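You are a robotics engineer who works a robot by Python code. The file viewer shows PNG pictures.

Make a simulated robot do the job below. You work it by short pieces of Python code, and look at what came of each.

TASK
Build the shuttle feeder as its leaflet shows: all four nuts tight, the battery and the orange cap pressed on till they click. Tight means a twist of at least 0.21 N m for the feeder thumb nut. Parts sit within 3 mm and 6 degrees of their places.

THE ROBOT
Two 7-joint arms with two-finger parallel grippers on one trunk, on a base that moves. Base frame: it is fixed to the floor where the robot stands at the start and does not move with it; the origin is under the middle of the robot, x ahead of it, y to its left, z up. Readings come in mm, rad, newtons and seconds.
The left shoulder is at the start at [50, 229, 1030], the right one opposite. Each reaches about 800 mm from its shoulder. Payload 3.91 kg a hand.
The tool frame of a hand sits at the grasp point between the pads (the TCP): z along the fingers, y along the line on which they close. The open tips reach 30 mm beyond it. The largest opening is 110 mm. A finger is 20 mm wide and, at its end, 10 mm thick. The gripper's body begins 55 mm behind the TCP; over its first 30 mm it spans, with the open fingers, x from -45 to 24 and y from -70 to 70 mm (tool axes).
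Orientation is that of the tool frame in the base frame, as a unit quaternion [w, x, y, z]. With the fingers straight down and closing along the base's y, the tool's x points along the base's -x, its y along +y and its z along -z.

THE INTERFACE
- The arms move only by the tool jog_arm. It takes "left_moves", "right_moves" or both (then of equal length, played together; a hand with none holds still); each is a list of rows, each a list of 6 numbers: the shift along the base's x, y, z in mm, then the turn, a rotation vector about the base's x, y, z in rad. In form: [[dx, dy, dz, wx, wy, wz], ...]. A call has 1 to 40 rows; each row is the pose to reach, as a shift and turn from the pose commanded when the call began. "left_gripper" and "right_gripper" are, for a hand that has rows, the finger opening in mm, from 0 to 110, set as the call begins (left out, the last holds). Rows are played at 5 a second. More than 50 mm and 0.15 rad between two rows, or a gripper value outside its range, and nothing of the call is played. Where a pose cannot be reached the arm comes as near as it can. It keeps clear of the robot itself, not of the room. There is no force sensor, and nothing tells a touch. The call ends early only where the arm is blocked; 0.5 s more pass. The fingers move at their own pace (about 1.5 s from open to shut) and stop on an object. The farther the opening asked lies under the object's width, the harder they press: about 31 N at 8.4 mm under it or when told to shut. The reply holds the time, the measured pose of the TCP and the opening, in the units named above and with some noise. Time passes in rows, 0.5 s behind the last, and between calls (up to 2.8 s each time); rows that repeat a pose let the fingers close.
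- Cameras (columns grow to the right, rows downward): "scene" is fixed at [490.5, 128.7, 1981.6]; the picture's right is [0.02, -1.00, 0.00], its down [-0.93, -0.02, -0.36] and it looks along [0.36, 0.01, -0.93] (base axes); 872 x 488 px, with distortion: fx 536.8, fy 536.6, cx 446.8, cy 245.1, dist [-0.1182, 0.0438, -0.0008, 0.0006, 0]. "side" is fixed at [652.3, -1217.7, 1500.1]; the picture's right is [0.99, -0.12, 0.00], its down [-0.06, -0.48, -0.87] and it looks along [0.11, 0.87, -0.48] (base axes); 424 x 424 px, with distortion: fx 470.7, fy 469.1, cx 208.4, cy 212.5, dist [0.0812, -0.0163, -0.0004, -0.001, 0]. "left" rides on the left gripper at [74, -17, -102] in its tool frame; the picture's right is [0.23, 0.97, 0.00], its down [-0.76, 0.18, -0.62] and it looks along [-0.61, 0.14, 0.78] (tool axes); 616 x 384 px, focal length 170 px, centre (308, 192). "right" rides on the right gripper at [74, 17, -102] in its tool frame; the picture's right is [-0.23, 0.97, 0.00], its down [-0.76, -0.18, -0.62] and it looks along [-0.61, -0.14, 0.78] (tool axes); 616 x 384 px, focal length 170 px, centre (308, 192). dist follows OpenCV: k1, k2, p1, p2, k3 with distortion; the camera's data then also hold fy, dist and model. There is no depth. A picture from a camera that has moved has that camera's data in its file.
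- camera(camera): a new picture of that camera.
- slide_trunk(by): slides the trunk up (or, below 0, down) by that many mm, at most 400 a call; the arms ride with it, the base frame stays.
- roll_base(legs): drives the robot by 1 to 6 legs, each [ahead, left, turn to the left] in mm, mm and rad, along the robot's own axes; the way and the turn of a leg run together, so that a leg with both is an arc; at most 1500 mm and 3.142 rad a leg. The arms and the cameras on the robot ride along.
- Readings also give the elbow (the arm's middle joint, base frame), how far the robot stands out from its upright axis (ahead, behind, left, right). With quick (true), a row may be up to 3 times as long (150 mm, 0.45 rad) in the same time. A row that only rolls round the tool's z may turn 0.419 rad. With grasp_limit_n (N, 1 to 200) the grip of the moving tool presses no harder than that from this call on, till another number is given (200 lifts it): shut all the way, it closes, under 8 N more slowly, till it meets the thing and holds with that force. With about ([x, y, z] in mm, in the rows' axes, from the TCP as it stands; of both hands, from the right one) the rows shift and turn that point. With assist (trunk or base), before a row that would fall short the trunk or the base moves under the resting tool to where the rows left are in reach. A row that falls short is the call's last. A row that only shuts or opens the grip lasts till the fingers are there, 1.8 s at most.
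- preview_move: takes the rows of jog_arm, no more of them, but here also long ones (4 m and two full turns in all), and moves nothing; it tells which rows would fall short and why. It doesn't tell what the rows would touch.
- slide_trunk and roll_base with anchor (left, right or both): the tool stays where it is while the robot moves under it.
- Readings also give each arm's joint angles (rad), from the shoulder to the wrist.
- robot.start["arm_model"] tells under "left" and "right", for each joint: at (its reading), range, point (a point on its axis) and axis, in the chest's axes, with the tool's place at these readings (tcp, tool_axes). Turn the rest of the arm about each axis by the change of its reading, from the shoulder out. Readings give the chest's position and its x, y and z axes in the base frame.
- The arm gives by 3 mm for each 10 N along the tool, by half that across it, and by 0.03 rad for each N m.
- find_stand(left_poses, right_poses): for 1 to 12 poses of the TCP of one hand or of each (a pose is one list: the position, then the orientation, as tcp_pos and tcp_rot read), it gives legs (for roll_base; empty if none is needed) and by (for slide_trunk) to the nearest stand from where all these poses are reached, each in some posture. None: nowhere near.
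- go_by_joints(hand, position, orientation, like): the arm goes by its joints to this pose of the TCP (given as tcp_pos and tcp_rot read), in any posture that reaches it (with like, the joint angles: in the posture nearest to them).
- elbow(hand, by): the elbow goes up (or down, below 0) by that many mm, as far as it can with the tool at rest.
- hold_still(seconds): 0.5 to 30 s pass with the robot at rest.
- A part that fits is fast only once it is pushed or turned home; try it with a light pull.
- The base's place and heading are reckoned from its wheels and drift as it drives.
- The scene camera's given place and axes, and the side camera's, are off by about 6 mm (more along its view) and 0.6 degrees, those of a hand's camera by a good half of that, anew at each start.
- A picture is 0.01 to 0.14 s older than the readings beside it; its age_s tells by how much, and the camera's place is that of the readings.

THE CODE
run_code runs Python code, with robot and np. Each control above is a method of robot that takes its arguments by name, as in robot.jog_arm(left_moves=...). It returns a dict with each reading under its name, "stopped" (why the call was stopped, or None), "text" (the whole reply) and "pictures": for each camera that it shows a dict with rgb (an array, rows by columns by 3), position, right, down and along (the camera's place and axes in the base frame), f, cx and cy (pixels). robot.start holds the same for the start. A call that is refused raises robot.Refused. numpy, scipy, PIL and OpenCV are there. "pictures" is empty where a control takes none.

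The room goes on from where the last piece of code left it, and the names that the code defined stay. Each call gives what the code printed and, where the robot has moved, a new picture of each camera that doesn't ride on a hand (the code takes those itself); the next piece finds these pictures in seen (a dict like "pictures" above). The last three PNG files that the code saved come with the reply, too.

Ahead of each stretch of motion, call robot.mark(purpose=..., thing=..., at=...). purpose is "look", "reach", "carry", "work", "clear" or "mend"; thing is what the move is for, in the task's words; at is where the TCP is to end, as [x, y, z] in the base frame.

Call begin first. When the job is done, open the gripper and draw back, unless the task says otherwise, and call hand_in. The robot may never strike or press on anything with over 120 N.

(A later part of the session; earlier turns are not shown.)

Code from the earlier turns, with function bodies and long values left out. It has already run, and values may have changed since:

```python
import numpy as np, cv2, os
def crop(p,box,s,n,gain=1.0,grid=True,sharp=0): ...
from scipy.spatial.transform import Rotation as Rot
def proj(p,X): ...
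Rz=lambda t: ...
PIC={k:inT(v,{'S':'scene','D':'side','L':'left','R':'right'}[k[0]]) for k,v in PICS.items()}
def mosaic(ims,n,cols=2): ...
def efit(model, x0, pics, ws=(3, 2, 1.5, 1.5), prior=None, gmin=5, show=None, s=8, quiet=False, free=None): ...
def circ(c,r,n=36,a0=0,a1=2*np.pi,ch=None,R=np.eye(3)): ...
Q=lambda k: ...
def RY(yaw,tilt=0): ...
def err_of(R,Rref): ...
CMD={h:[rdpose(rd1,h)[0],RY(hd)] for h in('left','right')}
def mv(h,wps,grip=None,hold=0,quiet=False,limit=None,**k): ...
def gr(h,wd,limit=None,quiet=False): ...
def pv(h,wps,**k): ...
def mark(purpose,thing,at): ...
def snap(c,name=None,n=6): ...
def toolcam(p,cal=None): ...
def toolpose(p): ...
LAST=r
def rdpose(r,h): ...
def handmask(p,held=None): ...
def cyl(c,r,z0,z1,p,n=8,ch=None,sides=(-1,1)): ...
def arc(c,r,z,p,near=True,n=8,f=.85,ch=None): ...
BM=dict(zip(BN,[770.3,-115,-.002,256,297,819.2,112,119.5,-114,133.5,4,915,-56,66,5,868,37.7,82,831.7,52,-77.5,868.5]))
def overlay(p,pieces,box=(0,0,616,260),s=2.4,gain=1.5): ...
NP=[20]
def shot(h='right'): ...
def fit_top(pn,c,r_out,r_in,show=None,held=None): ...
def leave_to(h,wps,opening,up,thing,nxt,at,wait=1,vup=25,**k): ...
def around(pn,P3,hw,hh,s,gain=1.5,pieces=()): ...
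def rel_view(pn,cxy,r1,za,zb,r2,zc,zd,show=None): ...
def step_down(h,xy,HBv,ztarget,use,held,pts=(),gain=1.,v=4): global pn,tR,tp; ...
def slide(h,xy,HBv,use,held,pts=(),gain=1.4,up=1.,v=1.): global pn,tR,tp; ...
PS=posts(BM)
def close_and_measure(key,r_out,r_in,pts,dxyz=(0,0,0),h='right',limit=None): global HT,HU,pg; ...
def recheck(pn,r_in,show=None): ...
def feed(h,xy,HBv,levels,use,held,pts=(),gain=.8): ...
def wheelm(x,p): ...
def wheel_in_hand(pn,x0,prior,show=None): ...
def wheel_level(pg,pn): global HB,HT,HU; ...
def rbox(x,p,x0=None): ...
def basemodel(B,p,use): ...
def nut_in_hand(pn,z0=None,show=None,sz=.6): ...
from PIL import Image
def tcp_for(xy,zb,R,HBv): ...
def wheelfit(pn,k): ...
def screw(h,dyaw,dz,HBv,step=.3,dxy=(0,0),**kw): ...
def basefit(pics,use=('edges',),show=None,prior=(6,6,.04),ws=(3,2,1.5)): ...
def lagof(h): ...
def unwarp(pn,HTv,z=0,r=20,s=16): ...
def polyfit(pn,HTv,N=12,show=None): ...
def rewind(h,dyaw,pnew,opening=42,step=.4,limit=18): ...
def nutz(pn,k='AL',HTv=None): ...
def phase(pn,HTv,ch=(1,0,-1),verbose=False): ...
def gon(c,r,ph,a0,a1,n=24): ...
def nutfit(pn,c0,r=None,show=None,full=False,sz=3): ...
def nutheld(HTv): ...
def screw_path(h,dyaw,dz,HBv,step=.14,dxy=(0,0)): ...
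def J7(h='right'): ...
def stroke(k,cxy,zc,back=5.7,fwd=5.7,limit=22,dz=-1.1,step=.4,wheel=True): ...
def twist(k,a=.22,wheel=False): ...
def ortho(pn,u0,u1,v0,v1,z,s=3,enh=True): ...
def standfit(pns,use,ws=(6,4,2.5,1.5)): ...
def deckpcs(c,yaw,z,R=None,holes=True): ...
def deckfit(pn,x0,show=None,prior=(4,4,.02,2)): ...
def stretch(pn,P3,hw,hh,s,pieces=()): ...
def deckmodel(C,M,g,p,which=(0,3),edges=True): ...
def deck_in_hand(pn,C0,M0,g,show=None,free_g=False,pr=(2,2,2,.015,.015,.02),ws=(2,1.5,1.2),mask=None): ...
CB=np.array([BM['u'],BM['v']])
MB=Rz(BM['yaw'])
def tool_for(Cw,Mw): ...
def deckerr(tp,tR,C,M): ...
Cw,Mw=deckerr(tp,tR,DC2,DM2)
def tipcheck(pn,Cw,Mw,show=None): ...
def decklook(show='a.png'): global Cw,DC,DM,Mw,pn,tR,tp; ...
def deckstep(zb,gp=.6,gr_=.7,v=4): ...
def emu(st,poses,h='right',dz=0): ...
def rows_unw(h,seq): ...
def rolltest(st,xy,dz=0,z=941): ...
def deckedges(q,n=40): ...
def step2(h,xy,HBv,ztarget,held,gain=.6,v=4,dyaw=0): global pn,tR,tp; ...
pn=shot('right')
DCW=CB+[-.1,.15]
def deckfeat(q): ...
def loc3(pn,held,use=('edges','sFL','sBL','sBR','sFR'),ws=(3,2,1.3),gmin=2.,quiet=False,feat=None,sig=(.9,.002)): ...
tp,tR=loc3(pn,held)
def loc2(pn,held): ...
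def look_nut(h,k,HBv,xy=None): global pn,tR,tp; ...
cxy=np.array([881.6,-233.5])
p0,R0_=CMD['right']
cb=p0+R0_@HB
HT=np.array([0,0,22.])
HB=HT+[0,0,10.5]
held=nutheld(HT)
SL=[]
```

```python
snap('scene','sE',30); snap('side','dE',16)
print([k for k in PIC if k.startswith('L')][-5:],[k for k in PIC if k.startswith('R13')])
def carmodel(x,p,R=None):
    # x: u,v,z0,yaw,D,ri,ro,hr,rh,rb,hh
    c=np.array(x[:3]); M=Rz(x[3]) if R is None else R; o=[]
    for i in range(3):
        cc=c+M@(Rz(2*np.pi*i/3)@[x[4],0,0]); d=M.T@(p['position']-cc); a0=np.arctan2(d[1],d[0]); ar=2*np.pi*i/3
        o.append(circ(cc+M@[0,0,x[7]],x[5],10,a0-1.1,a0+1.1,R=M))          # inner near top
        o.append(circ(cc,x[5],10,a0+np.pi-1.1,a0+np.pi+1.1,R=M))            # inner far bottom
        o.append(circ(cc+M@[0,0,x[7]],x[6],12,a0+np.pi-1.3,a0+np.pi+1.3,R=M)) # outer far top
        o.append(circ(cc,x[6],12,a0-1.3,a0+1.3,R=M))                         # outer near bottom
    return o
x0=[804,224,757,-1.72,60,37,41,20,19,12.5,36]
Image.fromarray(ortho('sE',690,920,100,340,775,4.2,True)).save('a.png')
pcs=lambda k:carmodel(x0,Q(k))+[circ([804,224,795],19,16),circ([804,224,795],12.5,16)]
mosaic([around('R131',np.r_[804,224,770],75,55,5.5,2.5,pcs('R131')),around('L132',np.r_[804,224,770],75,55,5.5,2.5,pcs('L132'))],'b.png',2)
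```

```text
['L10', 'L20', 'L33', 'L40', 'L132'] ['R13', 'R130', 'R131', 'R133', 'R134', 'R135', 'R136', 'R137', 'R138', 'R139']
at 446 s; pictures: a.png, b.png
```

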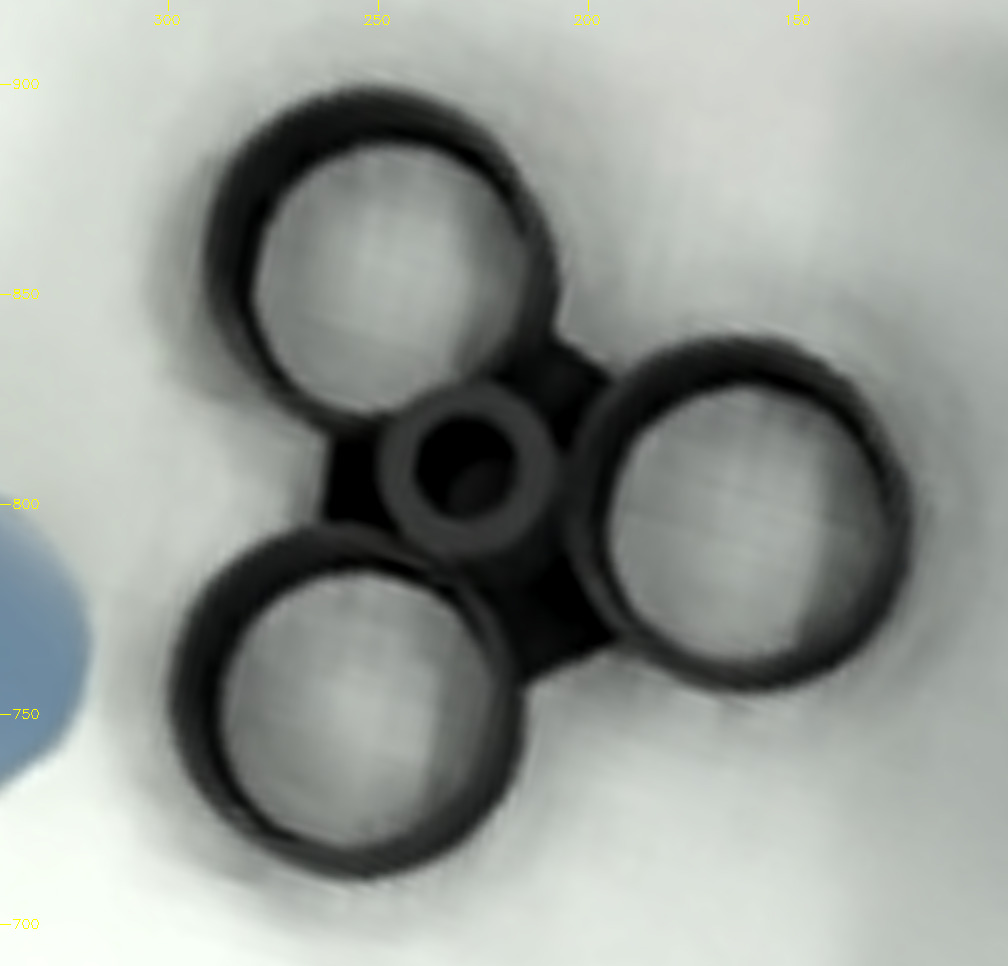

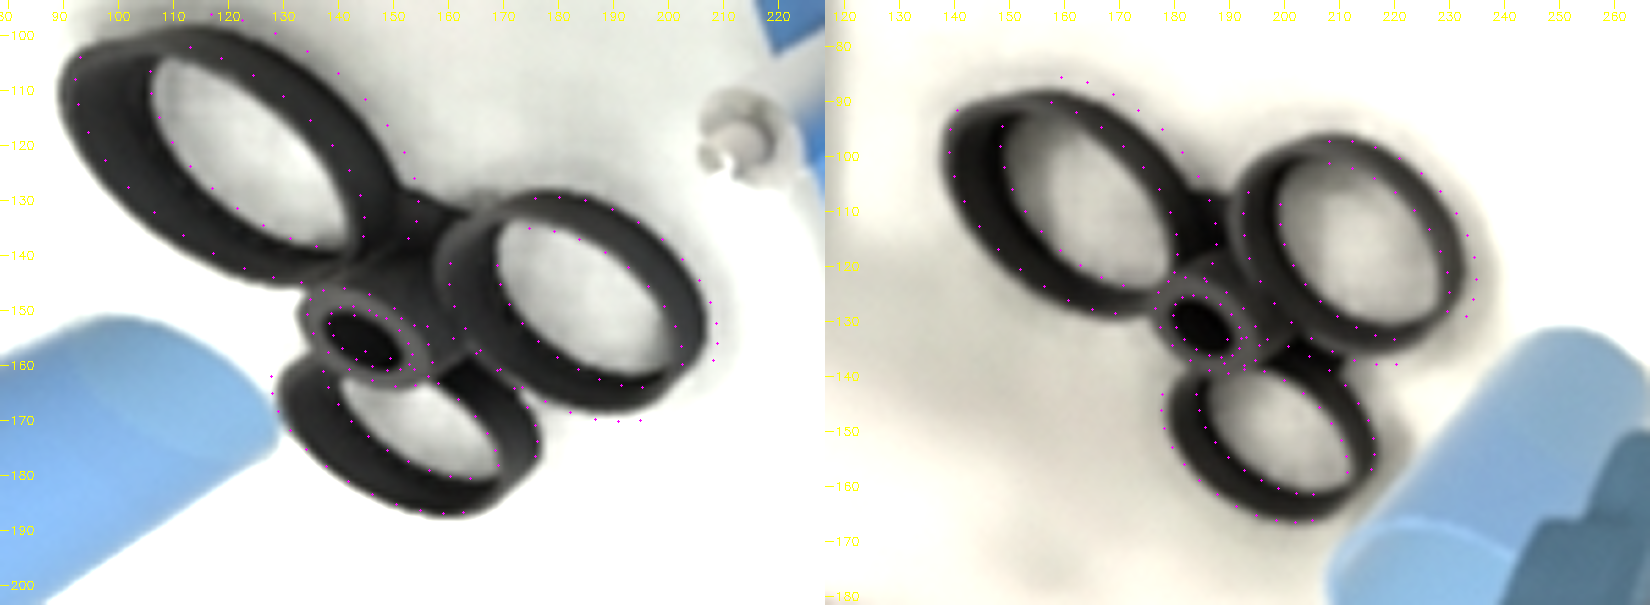

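```python
def carfull(x,p,R=None):
    c=np.array(x[:3]); M=Rz(x[3]) if R is None else R
    return carmodel(x,p,R)+[circ(c+M@[0,0,x[10]],x[9],20,R=M)]
pics=[]
for k in ['sE','R131','L132']:
    q=Q(k); q.pop('mask',None); pics.append(q)
xc=efit(carfull,[804,224,757,-1.67,60,36.5,41,20,20,12.5,36],pics,ws=(3.5,2.5,1.5,1.5),prior=[4,4,1.5,.1,2,2,2,5,1e-3,1,4],show='a.png')
print(xc)
print([k for k in PIC if k[0] in 'LR' and int(k[1:])<20] if all(k[1:].isdigit() for k in PIC if k[0] in 'LR') else list(PIC)[:60])
Image.fromarray(crop(PIC['R136'],(0,40,110,250),5,None,1.2)).save('b.png')
```

```text
fit [803.614, 224.077, 757.384, -1.653, 59.954, 35.43, 40.046, 22.573, 20.0, 11.634, 40.71] sd [0.1  0.11 0.28 0.   0.11 0.2  0.15 0.49 0.   0.15 0.36] n 433 med px 0.31
[803.61 224.08 757.38  -1.65  59.95  35.43  40.05  22.57  20.    11.63  40.71]
['L0', 'R0', 'L1', 'R1', 'L2', 'R2', 'L3', 'L4', 'R4', 'L5', 'L6', 'L7', 'L8', 'L9', 'R9', 'R10', 'L10', 'R11', 'R12', 'R13', 'R14', 'R15', 'R16', 'R17', 'R18', 'R19']
at 446 s; pictures: a.png, b.png
```

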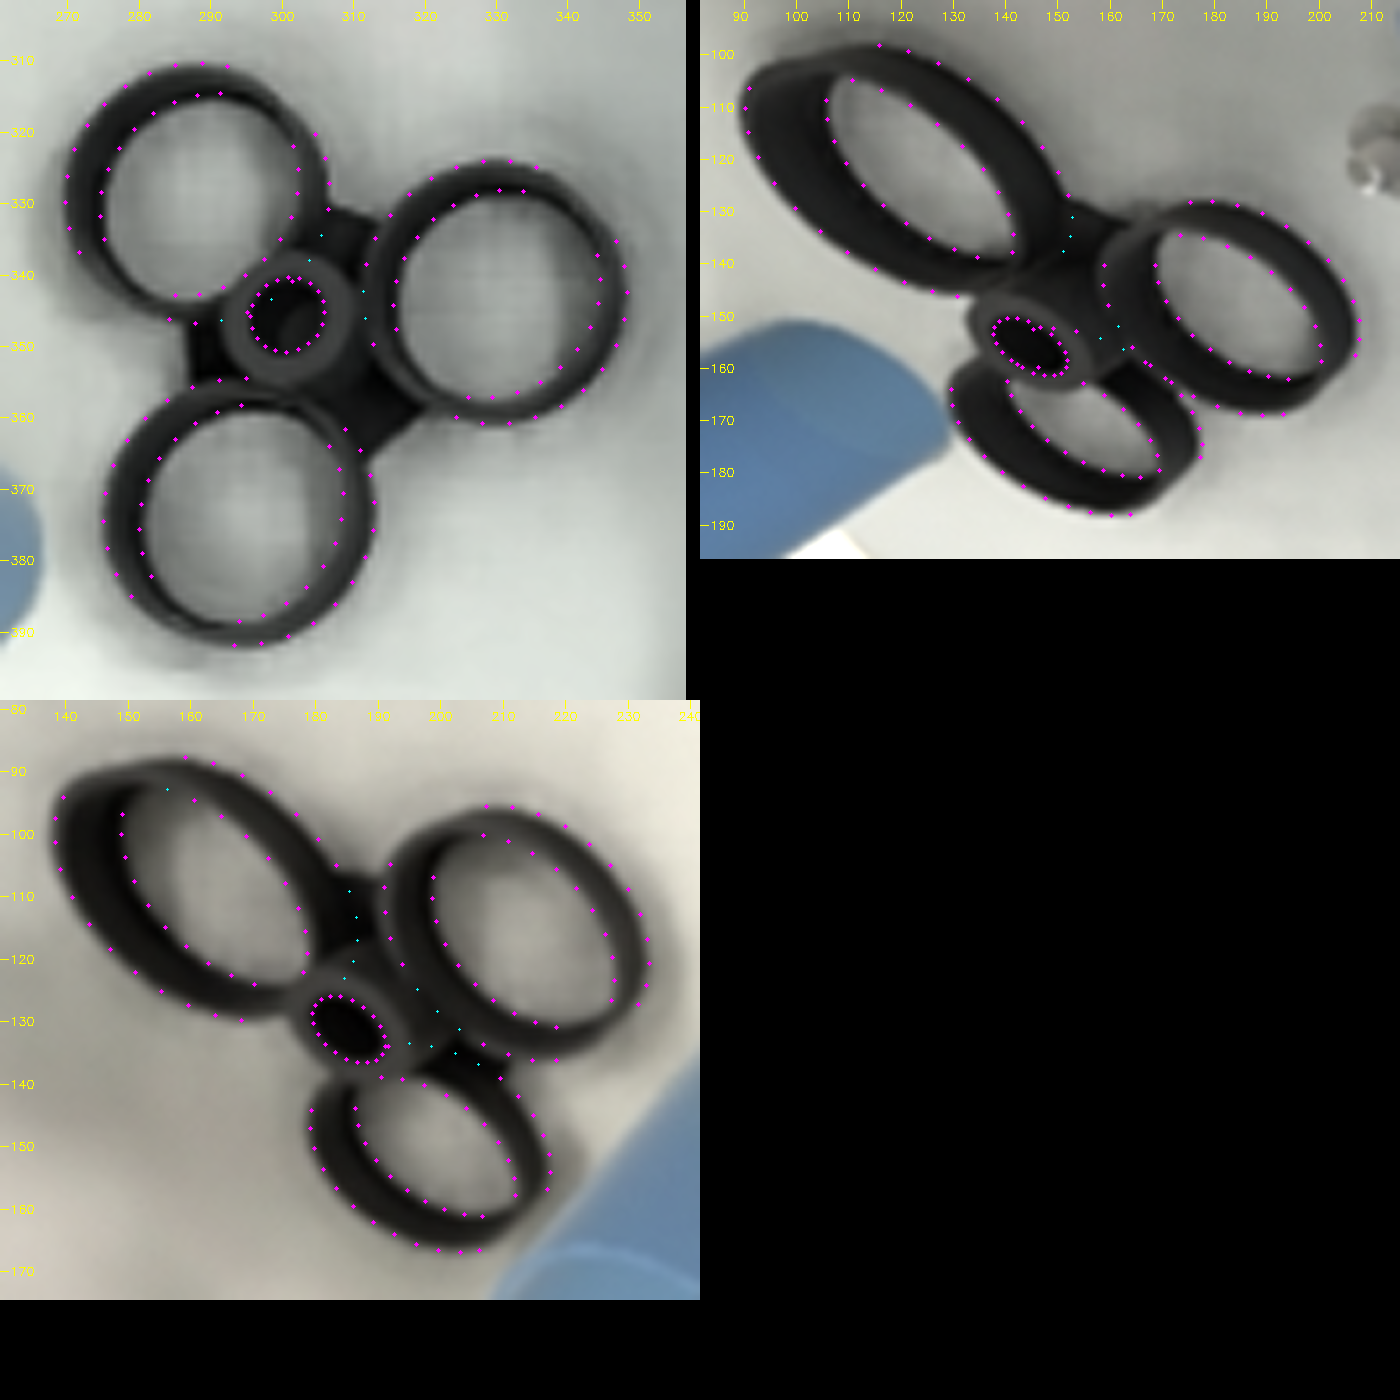

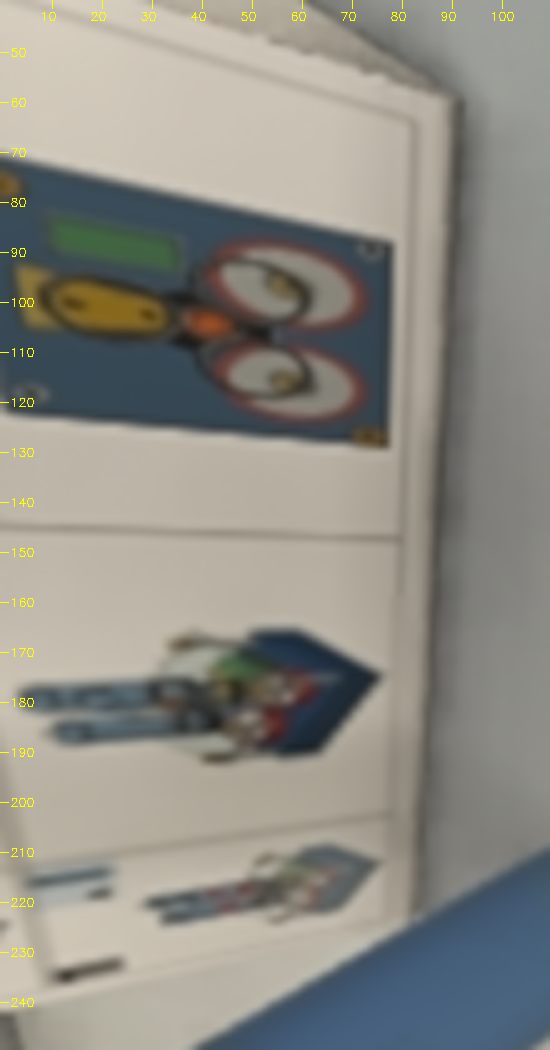

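```python
cap=np.array([866.5,-385.,780.]); Rc=RY(-3.6); p0,R0_=CMD['right']
wpsc=[(np.r_[872,-350,985],RY(-4.1)),(np.r_[cap[:2]+[-1,0],900],Rc),(np.r_[cap[:2]+[-1,0],838],Rc,28)]
pv('right',[(p0+[0,0,40],None)]+wpsc)
hub=np.array([803.6,224.1]); Rl=RY(.441)
wpsl=[(np.r_[745,255,1030],Rl),(np.r_[hub,930],Rl),(np.r_[hub,856],Rl,28)]
pv('left',wpsl+[(np.r_[hub,814],Rl),(np.r_[hub,990],Rl),(np.r_[CB,1050],RY(0)),(np.r_[CB,964],RY(0))])
leave_to('right',wpsc,46,40,'thumb nut','orange cap',np.r_[cap[:2],802],rnd=40,w=.14,wait=1)
pc=shot('right'); xcap,o=fit_top(pc,cap,15,None,show='a.png')
mark('reach','carousel',np.r_[hub,814])
mv('left',wpsl,rnd=50,grip=58)
pl=shot('left'); q=Q(pl); q['mask']=handmask(PIC[pl],None)
xl=efit(carfull,xc,[q],ws=(5,3,2,1.5),prior=[6,6,3,.05,.01,.5,.5,1,1e-3,.5,1],show='b.png')
tpl,tRl=toolpose(PIC[pl]); print(tpl,tpl-CMD['left'][0])
```

```text
every row is in reach
every row is in reach
R pos [ 865.6  -386.88  834.2 ] d [ 0.1  -1.88 -3.8 ] yaw 2.681 rerr [-3.   3.4 -2.7] w 46.3 J [1.035, 1.613, -1.422, 2.061, -1.74, 1.223, 1.365] elb [ 677. -597. 1130.]
t 449.8 chest [ 400.32 -128.06 1133.7 ] stopped None
fit [864.272, -384.052, 16.104, 1.0] sd [0.09 0.09 0.06 0.3 ] n 32 med px 0.1
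in tool [ 0.   -2.66 56.21] tcp [ 863.3  -386.42  836.21]
L pos [804.56 221.98 856.4 ] d [ 0.96 -2.12  0.4 ] yaw 0.437 rerr [ 2.1 -1.9 -4. ] w 57.6 J [1.463, 0.571, -1.676, 1.499, 1.489, -1.4, 0.956] elb [ 537.  350. 1098.]
t 452.6 chest [ 400.89 -128.25 1130.  ] stopped None
fit [804.972, 226.781, 757.22, -1.653, 59.954, 34.117, 40.201, 23.356, 20.0, 12.086, 39.79] sd [0.11 0.11 0.41 0.   0.01 0.15 0.12 0.43 0.   0.08 0.39] n 124 med px 0.13
[805.15 223.75 855.9 ] [ 1.55 -0.35 -0.1 ]
at 453 s; pictures: scene, side, a.png, b.png
```

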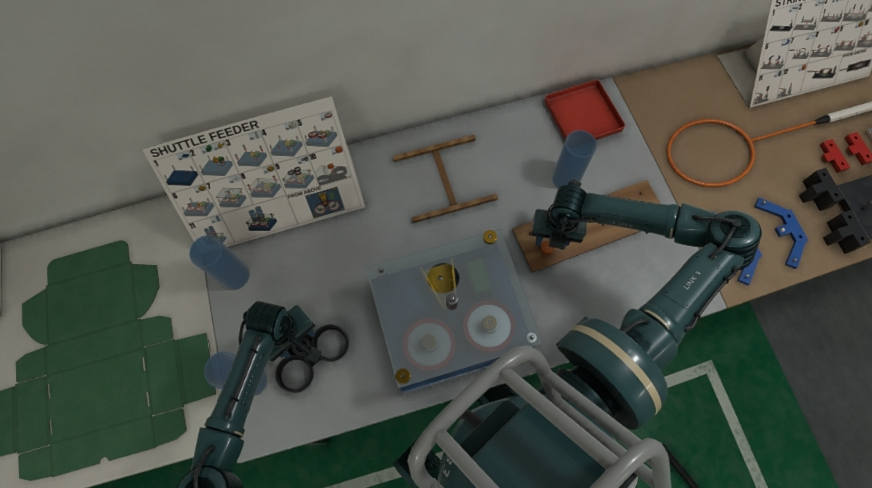

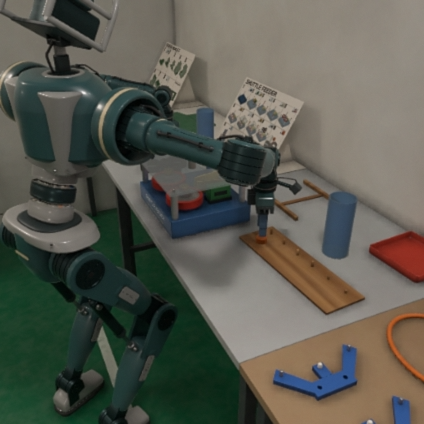

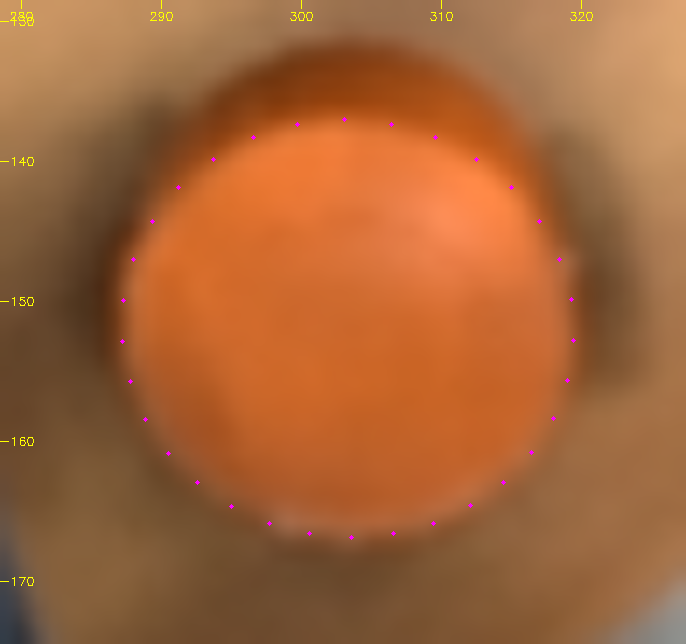

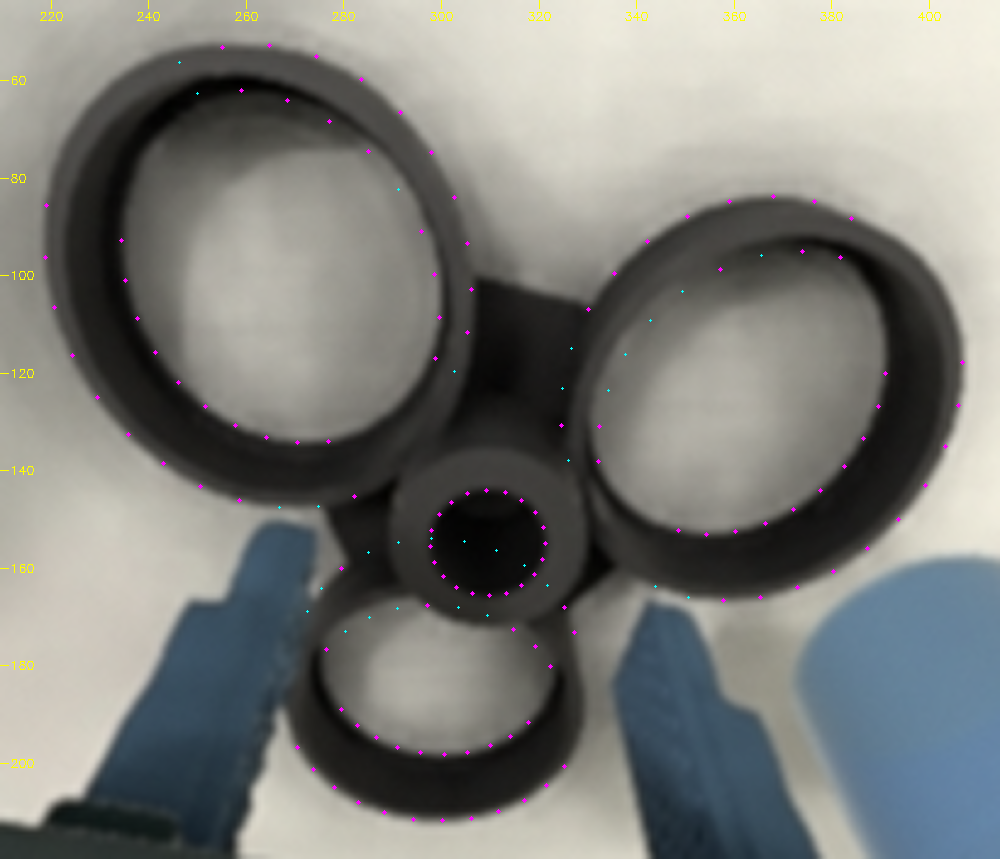

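```python
def carmodel2(c,M,g,p,hubc=True):
    D,ri,ro,hr,rh,rb,hh=g; o=[]; c=np.array(c); cam=M.T@(p['position']-c)
    for i in range(3):
        a=2*np.pi*i/3; cc=D*np.array([np.cos(a),np.sin(a),0]); t=a+np.linspace(-2.0,2.0,30); n=np.c_[np.cos(t),np.sin(t),0*t]; T=np.c_[-np.sin(t),np.cos(t),0*t]
        d=np.hypot(*(cam-cc)[:2]); a0=np.arctan2(*(cam-cc)[1::-1])
        for r,outer in ((ro,True),(ri,False)):
            face=d*np.cos(t-a0)>(40. if outer else 34.5)
            z=np.where(face==outer,0,hr); o.append((c+(cc+r*n+np.c_[0*t,0*t,z])@M.T,T@M.T,None))
    if hubc: o.append(circ(c+M@[0,0,hh],rb,28,R=M)); o.append(circ(c+M@[0,0,hh],rh,28,R=M))
    return o
CG=np.array([60,34.5,40.1,23,20,12.1,40])
q=Q(pl); q['mask']=handmask(PIC[pl],None)
xl=efit(lambda x,p:carmodel2(x[:3],Rz(x[3]),x[4:],p),np.r_[805,226.8,757.2,-1.653,CG],[q],ws=(3,2,1.5),prior=[3,3,2,.03,.05,1,.5,1.5,.5,.5,1],gmin=3,show='a.png'); CG=xl[4:]
e=np.r_[xl[:2],xl[2]+CG[6]+17.5]-tpl; print(e)
p0=CMD['left'][0]
mv('left',[(p0+np.r_[e[:2]*.85,e[2]*.55],None,15),(p0+np.r_[e[:2]*.85,e[2]],None,10)],rnd=4)
pl=shot('left'); q=Q(pl); q['mask']=handmask(PIC[pl],None)
x2=efit(lambda x,p:carmodel2(x[:3],Rz(x[3]),CG,p),xl[:4],[q],ws=(4,2.5,1.5),prior=[3,3,2,.03],gmin=3)
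tpl,tRl=toolpose(PIC[pl]); print('hub top in tool',tRl.T@(x2[:3]+[0,0,CG[6]]-tpl))
gr('left',0,200)
NP[0]+=1; plg='L'+str(NP[0]); snap('left',plg,12); tpl,tRl=toolpose(PIC[plg])
def car_in_hand(pn,C0,M0,show=None,pr=(2,2,2,.015,.015,.03),ws=(3,2,1.5)):
    tq=toolcam(PIC[pn]); tq['mask']=handmask(PIC[pn],None)
    x=efit(lambda x,p:carmodel2(C0+x[:3],Rot.from_rotvec(x[3:]).as_matrix()@M0,CG,p),np.zeros(6),[tq],ws=ws,prior=list(pr),gmin=3,show=show)
    return C0+x[:3],Rot.from_rotvec(x[3:]).as_matrix()@M0
CC,CM=car_in_hand(plg,tRl.T@(x2[:3]-tpl),tRl.T@Rz(x2[3]+2*np.pi/3),'b.png'); print(CC,CM[:,2]*1e3,err_of(tRl@CM,np.eye(3)))
```

```text
fit [804.978, 226.792, 758.119, -1.652, 60.002, 33.586, 40.178, 22.467, 20.623, 12.108, 38.719] sd [0.09 0.08 0.35 0.   0.05 0.12 0.1  0.29 0.1  0.07 0.27] n 220 med px 0.1
[ -0.17   3.04 -41.56]
L pos [806.54 224.18 813.  ] d [ 3.08 -2.5  -1.44] yaw 0.437 rerr [ 0.1 -2.  -4. ] w 57.6 J [1.386, 0.548, -1.693, 1.44, 1.438, -1.332, 0.932] elb [ 535.  344. 1078.]
t 454.1 chest [ 400.89 -128.25 1130.  ] stopped None
fit [805.667, 224.993, 757.069, -1.654] sd [0.04 0.04 0.07 0.  ] n 193 med px 0.19
hub top in tool [ 1.67  0.99 17.47]
L pos [806.54 224.18 813.  ] d [ 3.08 -2.5  -1.44] yaw 0.437 rerr [ 2.1 -1.9 -4. ] w 40.4 J [1.386, 0.548, -1.695, 1.44, 1.438, -1.333, 0.934] elb [ 535.  344. 1078.]
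t 455.1 chest [ 400.89 -128.25 1130.  ] stopped None
fit [-0.213, -0.879, -0.888, 0.003, 0.004, 0.0] sd [0.04 0.05 0.07 0.   0.   0.  ] n 172 med px 0.17
[ 1.53  0.2  55.32] [  -5.24    1.97 -999.98] [-0.    0.    0.44]
at 455 s; pictures: scene, side, a.png, b.png
```

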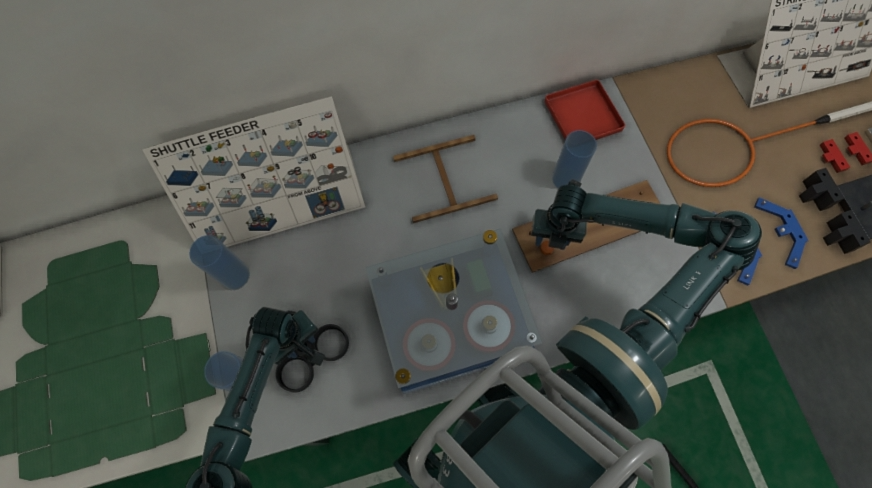

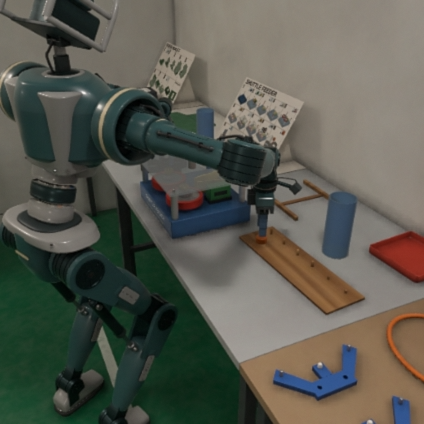

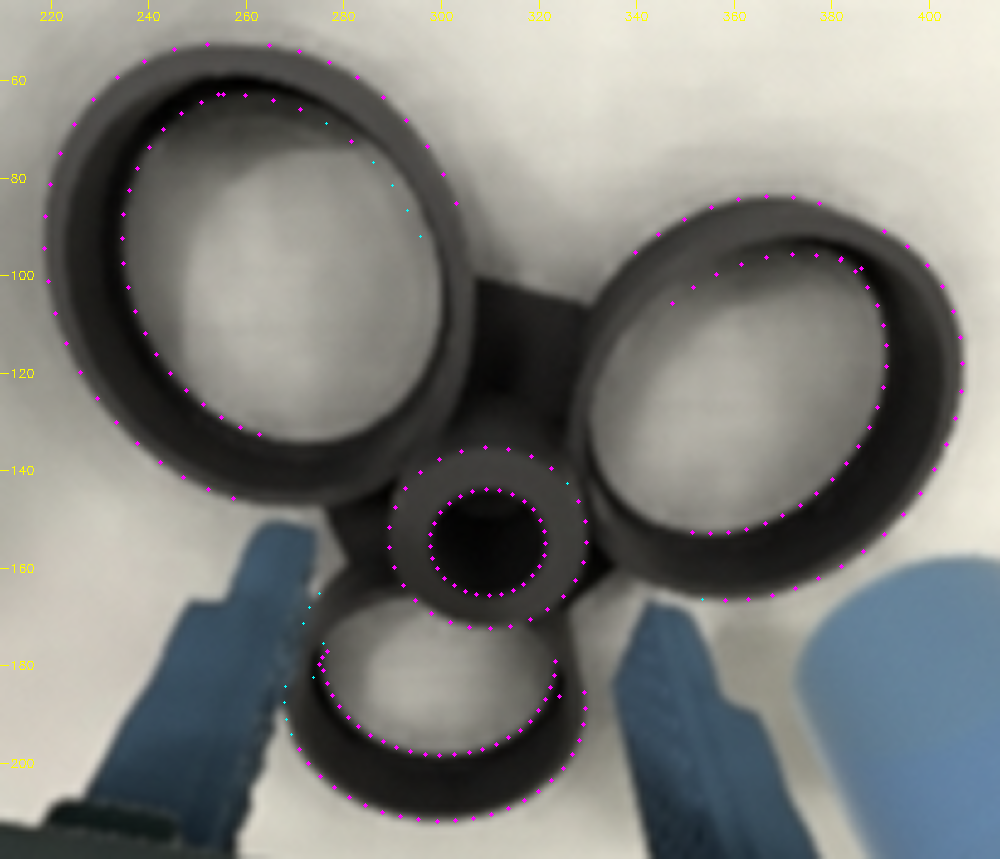

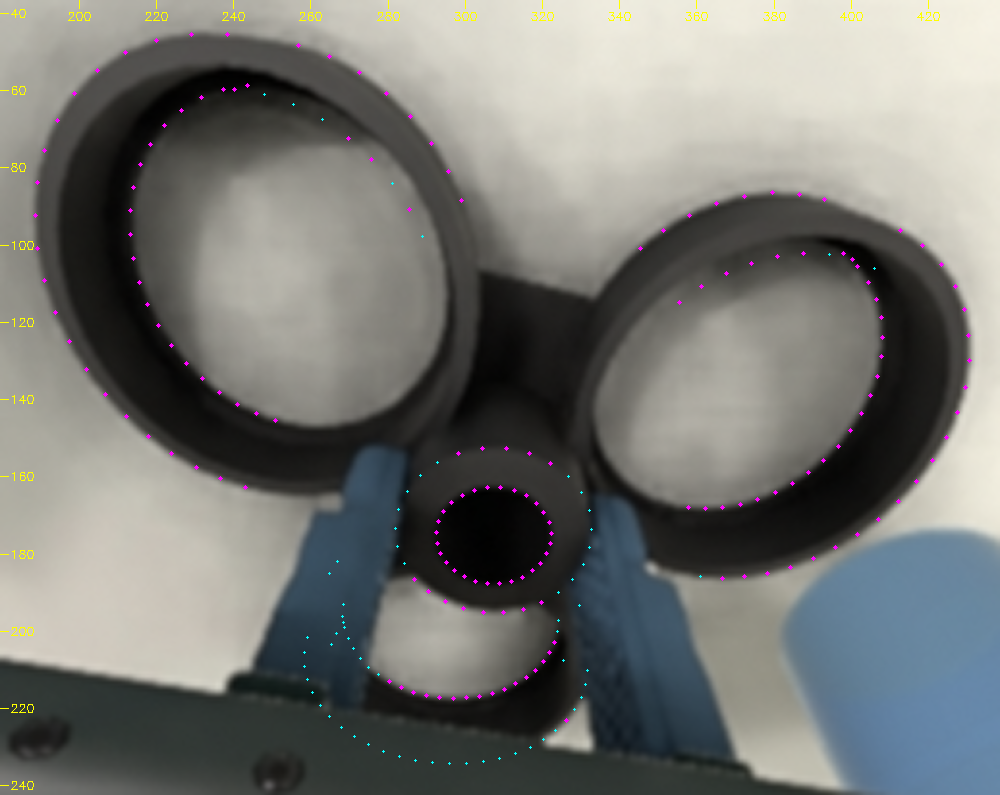

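```python
def tool_for2(Cw,Mw,C,M): R=Mw@M.T; return np.array(Cw,float)-R@C,R
p0,R0_=CMD['left']
ph,Rh=tool_for2(np.r_[DCW+[-1.5,1.5],966],MB,CC,CM)
mark('carry','carousel',ph-[0,0,58])
wps=[(p0+[0,0,25],None,16),(p0+[0,-18,150],None),(np.r_[790,110,1052],Rz(-.15)@R0_),(ph+[0,14,30],Rh),(ph+[0,0,14],Rh,20),(ph,Rh,12)]
pv('left',wps)
mv('left',wps,rnd=30,hold=1)
def carlook(show=None,ws=(3,2,1.3)):
    global pl,tpl,tRl,CC,CM,Cw,Mw
    NP[0]+=1; pl='L'+str(NP[0]); snap('left',pl,12)
    C,M=car_in_hand(pl,CC,CM,None,pr=(1,1,1,.008,.008,.01),ws=(2,1.5)); print('in-hand change',C-CC,err_of(M,CM)*1e3)
    p=PIC[pl]; tq=toolcam(p); t=np.linspace(0,2*np.pi,24)
    m=np.ones(p['rgb'].shape[:2],np.uint8)
    for i in range(3):
        cc=60*np.array([np.cos(2*np.pi*i/3),np.sin(2*np.pi*i/3),0]); P=[CC+CM@(cc+[41*np.cos(a),41*np.sin(a),z]) for a in t for z in (0,23)]
        cv2.fillConvexPoly(m,cv2.convexHull(proj(tq,P).round().astype(np.int32)),0)
    P=[CC+CM@[40*np.cos(a),40*np.sin(a),z] for a in t for z in (0,30)]; cv2.fillConvexPoly(m,cv2.convexHull(proj(tq,P).round().astype(np.int32)),0)
    XM[0]=cv2.erode(m,np.ones((5,5),np.uint8)); tpl,tRl=loc3(pl,None,ws=ws,feat=deckfeat2); XM[0]=None
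    Cw=tpl+tRl@CC; Mw=tRl@CM; print('bottom',Cw,'err',Cw[:2]-DCW,'rot',err_of(Mw,MB)*1e3,'tcp-cmd',tpl-CMD['left'][0],'rd',rdpose(LAST,'left')[0]-CMD['left'][0])
    if show: q=Q(pl); Image.fromarray(overlay(q,basemodel(BM,q,['edges','sFL','sBL','sBR','sFR'])+deckfeat2(q))).save(show)
XM=[None]; _hm=handmask
def handmask(p,held=None):
    m=_hm(p,held); return m if XM[0] is None else m*XM[0]
def deckfeat2(q): return deckfeat(q)
carlook('a.png',ws=(4,2.5,1.5,1.3))
snap('side','dF',16); rel_view('dF',DCW,11.75,915,940,20,Cw[2]+25,Cw[2]+36); Image.fromarray(around('dF',np.r_[DCW,955],40,35,12)).save('b.png')
```

```text
every row is in reach
L pos [ 773.97 -116.23 1022.  ] d [ 3.56 -3.6   0.67] yaw -0.004 rerr [1.4 0.7 3.3] w 40.4 J [1.77, -0.173, -1.501, 1.463, 1.758, -1.627, 1.218] elb [ 655.  156. 1192.]
t 458.6 chest [ 400.92 -128.15 1130.1 ] stopped None
fit [-0.083, -0.013, -0.036, 0.0, -0.003, -0.0] sd [0.03 0.05 0.07 0.   0.   0.  ] n 169 med px 0.14
in-hand change [-0.08 -0.01 -0.04] [ 0.49 -2.78 -0.41]
loc L178 own-mu [-0.61 -0.69  1.09  0.59  1.83  2.75] sd [0.34 0.47 0.13] n 196 med 0.2
bottom [ 772.51 -116.04  967.29] err [ 1.84 -2.23] rot [2.15 1.69 4.75] tcp-cmd [ 3.44 -3.84  1.29] rd [ 3.56 -3.6   0.67]
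fit [0.672, 11.867, -1.64, 19.836] sd [0.36 0.31 0.77 0.46] n 26 med px 0.06
lat dir [-0.92  0.39] rel -2.311928397169968
at 459 s; pictures: scene, side, a.png, b.png
```

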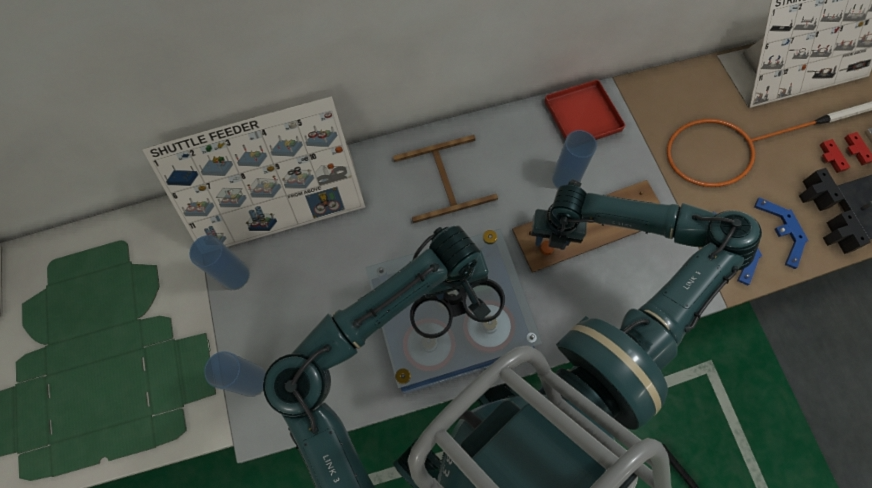

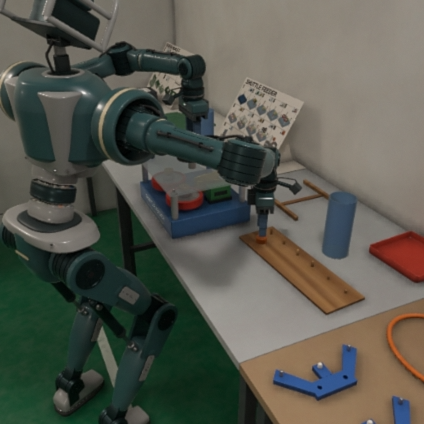

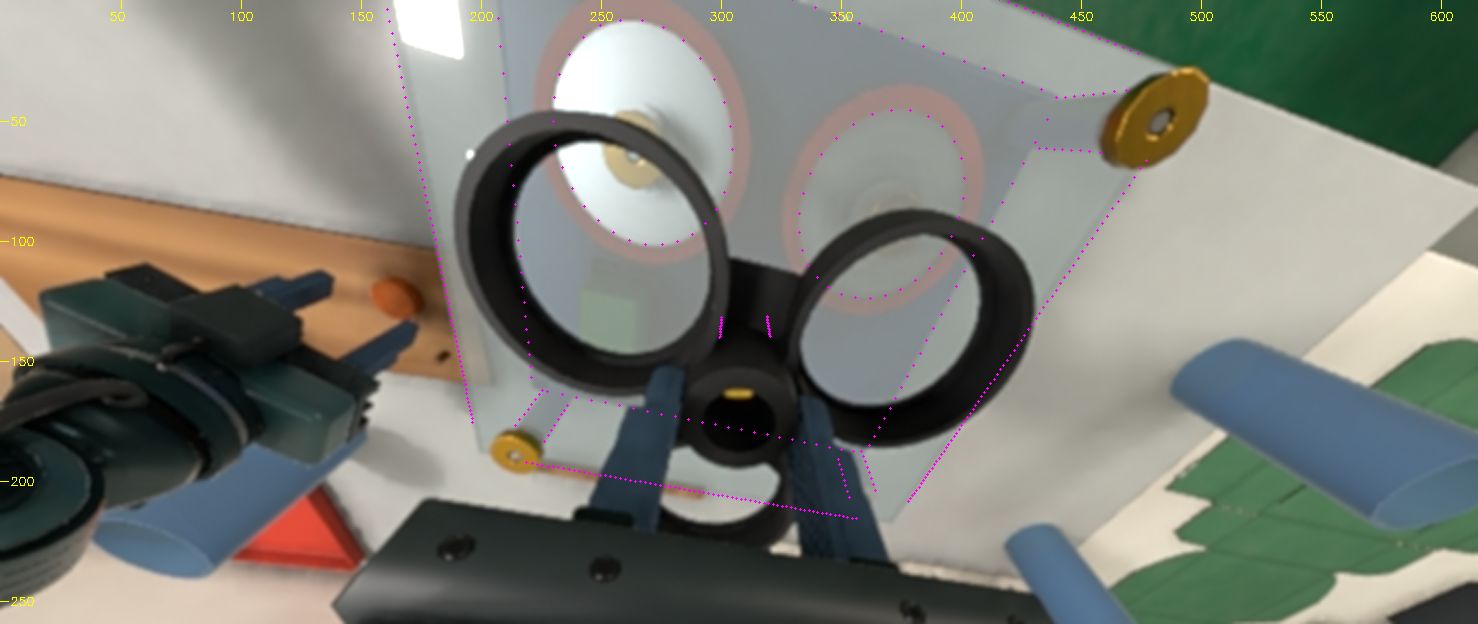

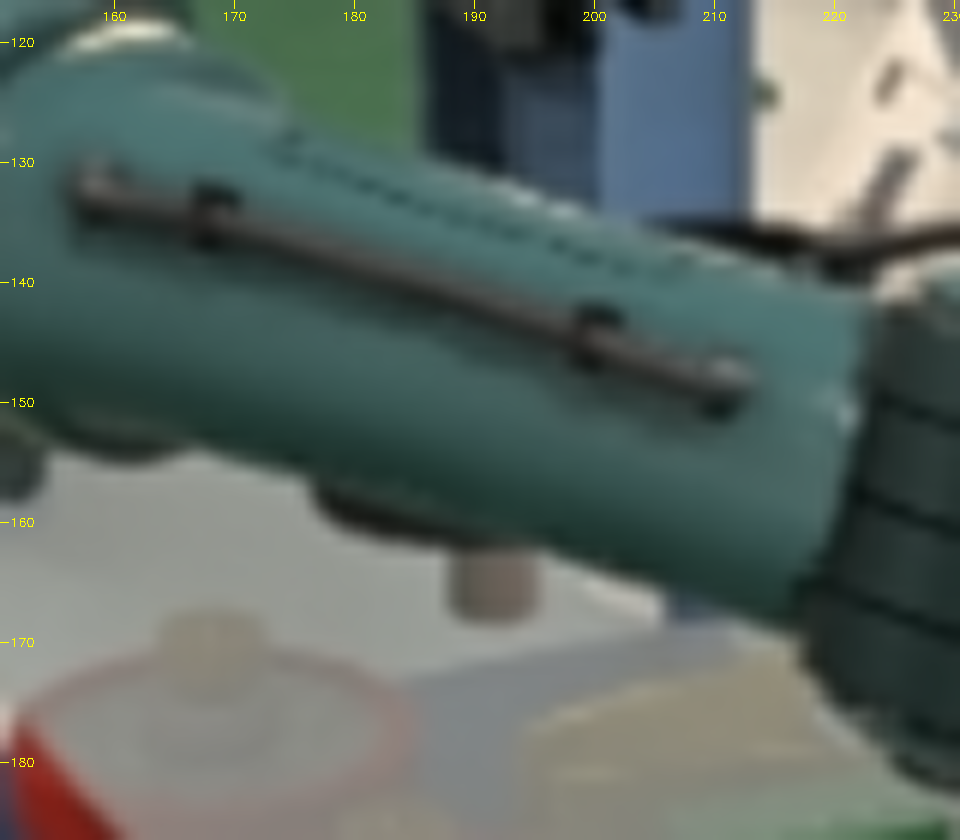

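```python
def carstep(zb,gp=.65,gr_=.5,v=4):
    p0,R0_=CMD['left']; e=np.r_[(DCW-Cw[:2])*gp,0]; dR=Rot.from_rotvec(err_of(MB,Mw)*gr_).as_matrix(); dz=zb-Cw[2]
    R=dR@R0_; c=p0+R0_@CC+e
    mv('left',[(c+[0,0,dz*.55]-R@CC,R,v),(c+[0,0,dz]-R@CC,R,v*.7)],rnd=2)
q=Q('R160'); q.pop('mask',None)
xsp=efit(lambda x,p:[circ(np.r_[DCW+x[:2],x[2]],11.3,24),circ(np.r_[DCW+x[:2],x[3]],x[4],16)]+cyl(DCW+x[:2],11.75,912,940,p,10)+[arc(DCW+x[:2],11.75,907.5,p,True,10,.3)],[0,0,947,957,5],[q],ws=(3,2,1.5),prior=[1,1,4,4,1],show='b.png')
carstep(952,gp=.75,v=5); carlook()
```

```text
fit [-0.131, 0.475, 947.735, 958.061, 4.175] sd [0.06 0.11 0.18 0.14 0.1 ] n 64 med px 0.16
L pos [ 773.08 -112.79 1005.8 ] d [ 4.1  -1.89 -0.24] yaw -0.014 rerr [ 2.2 -0.5 -4.5] w 40.4 J [1.742, -0.157, -1.524, 1.496, 1.733, -1.604, 1.222] elb [ 651.  163. 1183.]
t 459.9 chest [ 400.89 -128.25 1130.1 ] stopped None
fit [-0.086, -0.008, -0.017, 0.0, -0.003, -0.0] sd [0.03 0.05 0.07 0.   0.   0.  ] n 167 med px 0.15
in-hand change [-0.09 -0.01 -0.02] [ 0.3  -2.62 -0.38]
loc L179 own-mu [-1.04 -1.03  0.69  3.28  1.37  3.79] sd [0.31 0.53 0.11] n 208 med 0.17
bottom [ 770.42 -112.3   950.68] err [-0.25  1.5 ] rot [ 4.26  0.41 -2.92] tcp-cmd [ 2.7  -1.97 -0.03] rd [ 4.1  -1.89 -0.24]
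at 460 s; pictures: scene, side, b.png
```

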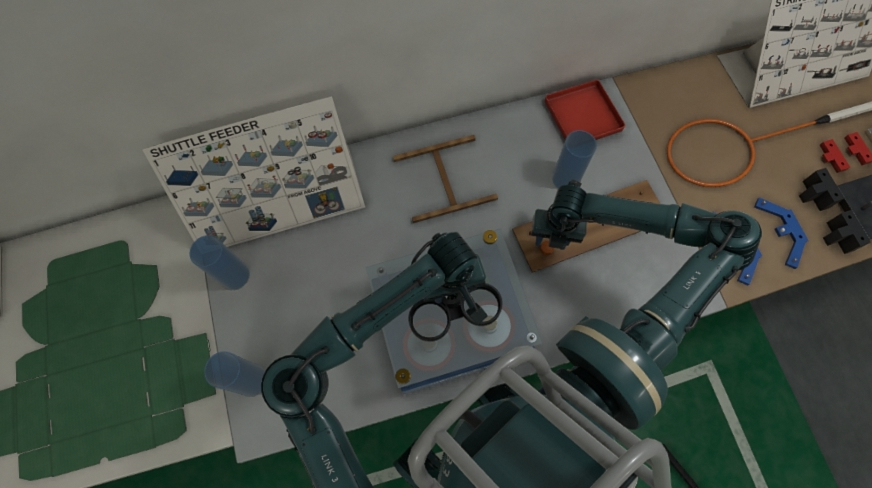

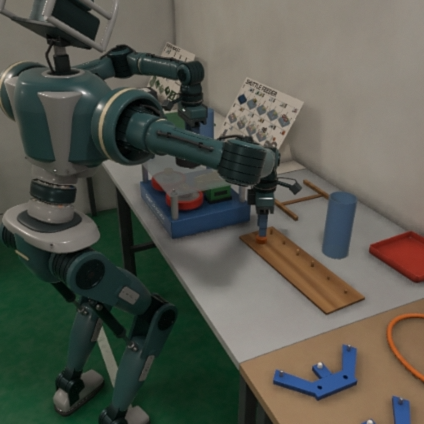

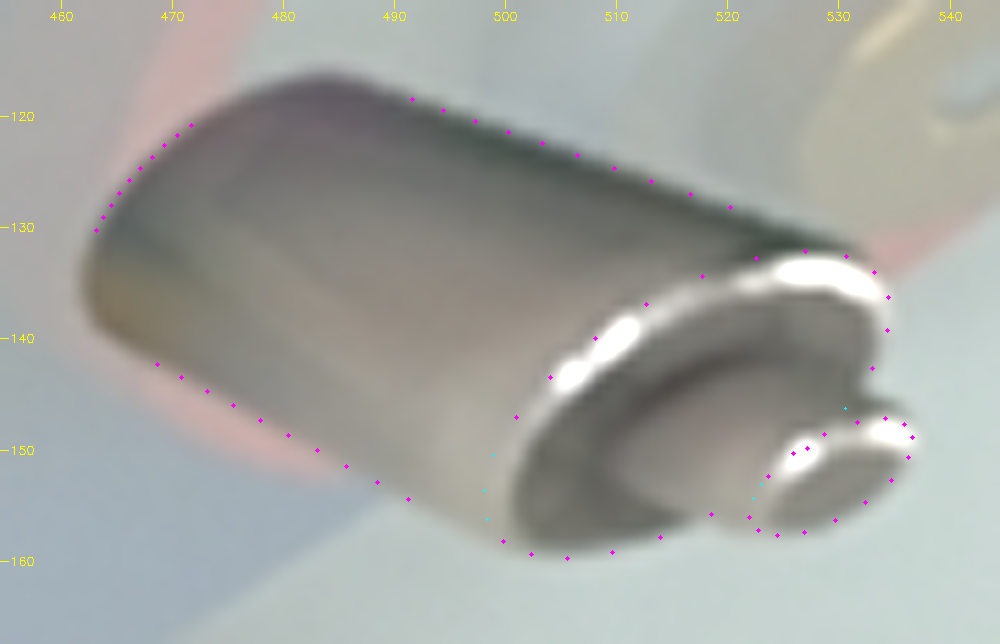

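```python
carstep(943.5,gp=.55,gr_=0,v=3); carlook()
```

```text
L pos [ 772.68 -113.71  998.9 ] d [ 3.56 -1.98  0.04] yaw -0.014 rerr [-1.5  2.2 -4.5] w 40.4 J [1.728, -0.155, -1.534, 1.499, 1.723, -1.59, 1.222] elb [ 655.  160. 1176.]
t 461.1 chest [ 400.83 -128.44 1130.1 ] stopped None
fit [-0.086, -0.036, -0.002, -0.0, -0.003, -0.001] sd [0.03 0.05 0.07 0.   0.   0.  ] n 168 med px 0.15
in-hand change [-0.09 -0.04 -0.  ] [-0.2  -2.82 -0.56]
loc L180 own-mu [-0.92 -0.7   0.28  1.    2.54  3.84] sd [0.29 0.46 0.1 ] n 219 med 0.16
bottom [ 770.23 -113.33  943.23] err [-0.44  0.48] rot [-2.14  2.56 -2.87] tcp-cmd [ 2.49 -1.81 -0.31] rd [ 3.56 -1.98  0.04]
at 461 s; pictures: scene, side
```

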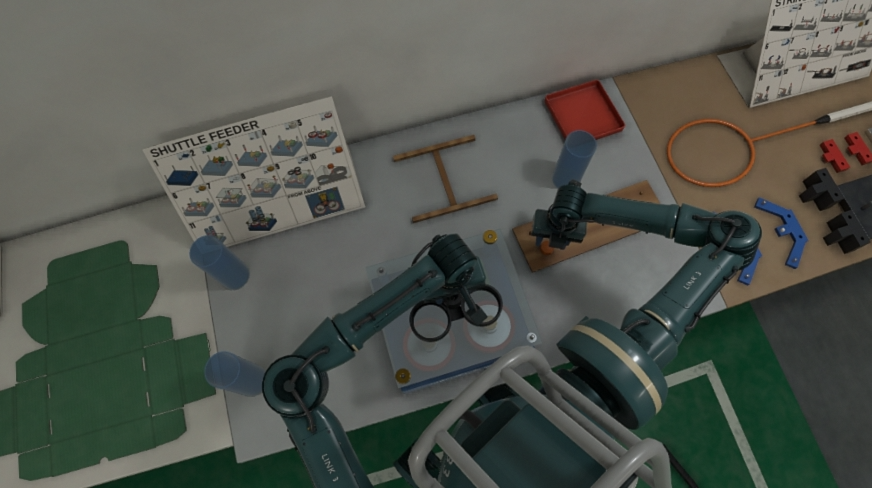

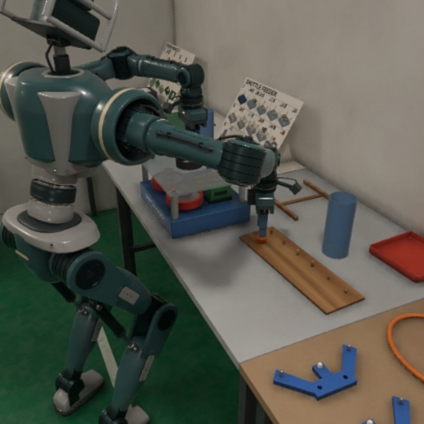

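```python
p0=CMD['left'][0]
mv('left',[(p0+[0,0,-29],None,9),(p0+[0,0,-37],None,4)],rnd=2); carlook('a.png')
```

```text
L pos [ 772.19 -111.97  964.4 ] d [ 3.07 -0.25  2.54] yaw -0.012 rerr [ 0.5  1.8 -2.6] w 40.4 J [1.67, -0.157, -1.587, 1.515, 1.667, -1.543, 1.234] elb [ 657.  164. 1160.]
t 462.6 chest [ 400.95 -128.37 1130.1 ] stopped None
fit [-0.105, 0.065, -0.04, 0.003, -0.003, -0.0] sd [0.03 0.06 0.07 0.   0.   0.  ] n 159 med px 0.14
in-hand change [-0.11  0.06 -0.04] [ 2.55 -2.97 -0.27]
loc L181 own-mu [-0.48 -3.63  0.3   6.46  0.34  5.08] sd [0.2  0.36 0.09] n 201 med 0.13
bottom [ 770.06 -114.06  908.68] err [-0.61 -0.26] rot [ 5.59  0.79 -1.78] tcp-cmd [ 2.22 -2.97  2.14] rd [ 3.07 -0.25  2.54]
at 463 s; pictures: scene, side, a.png
```

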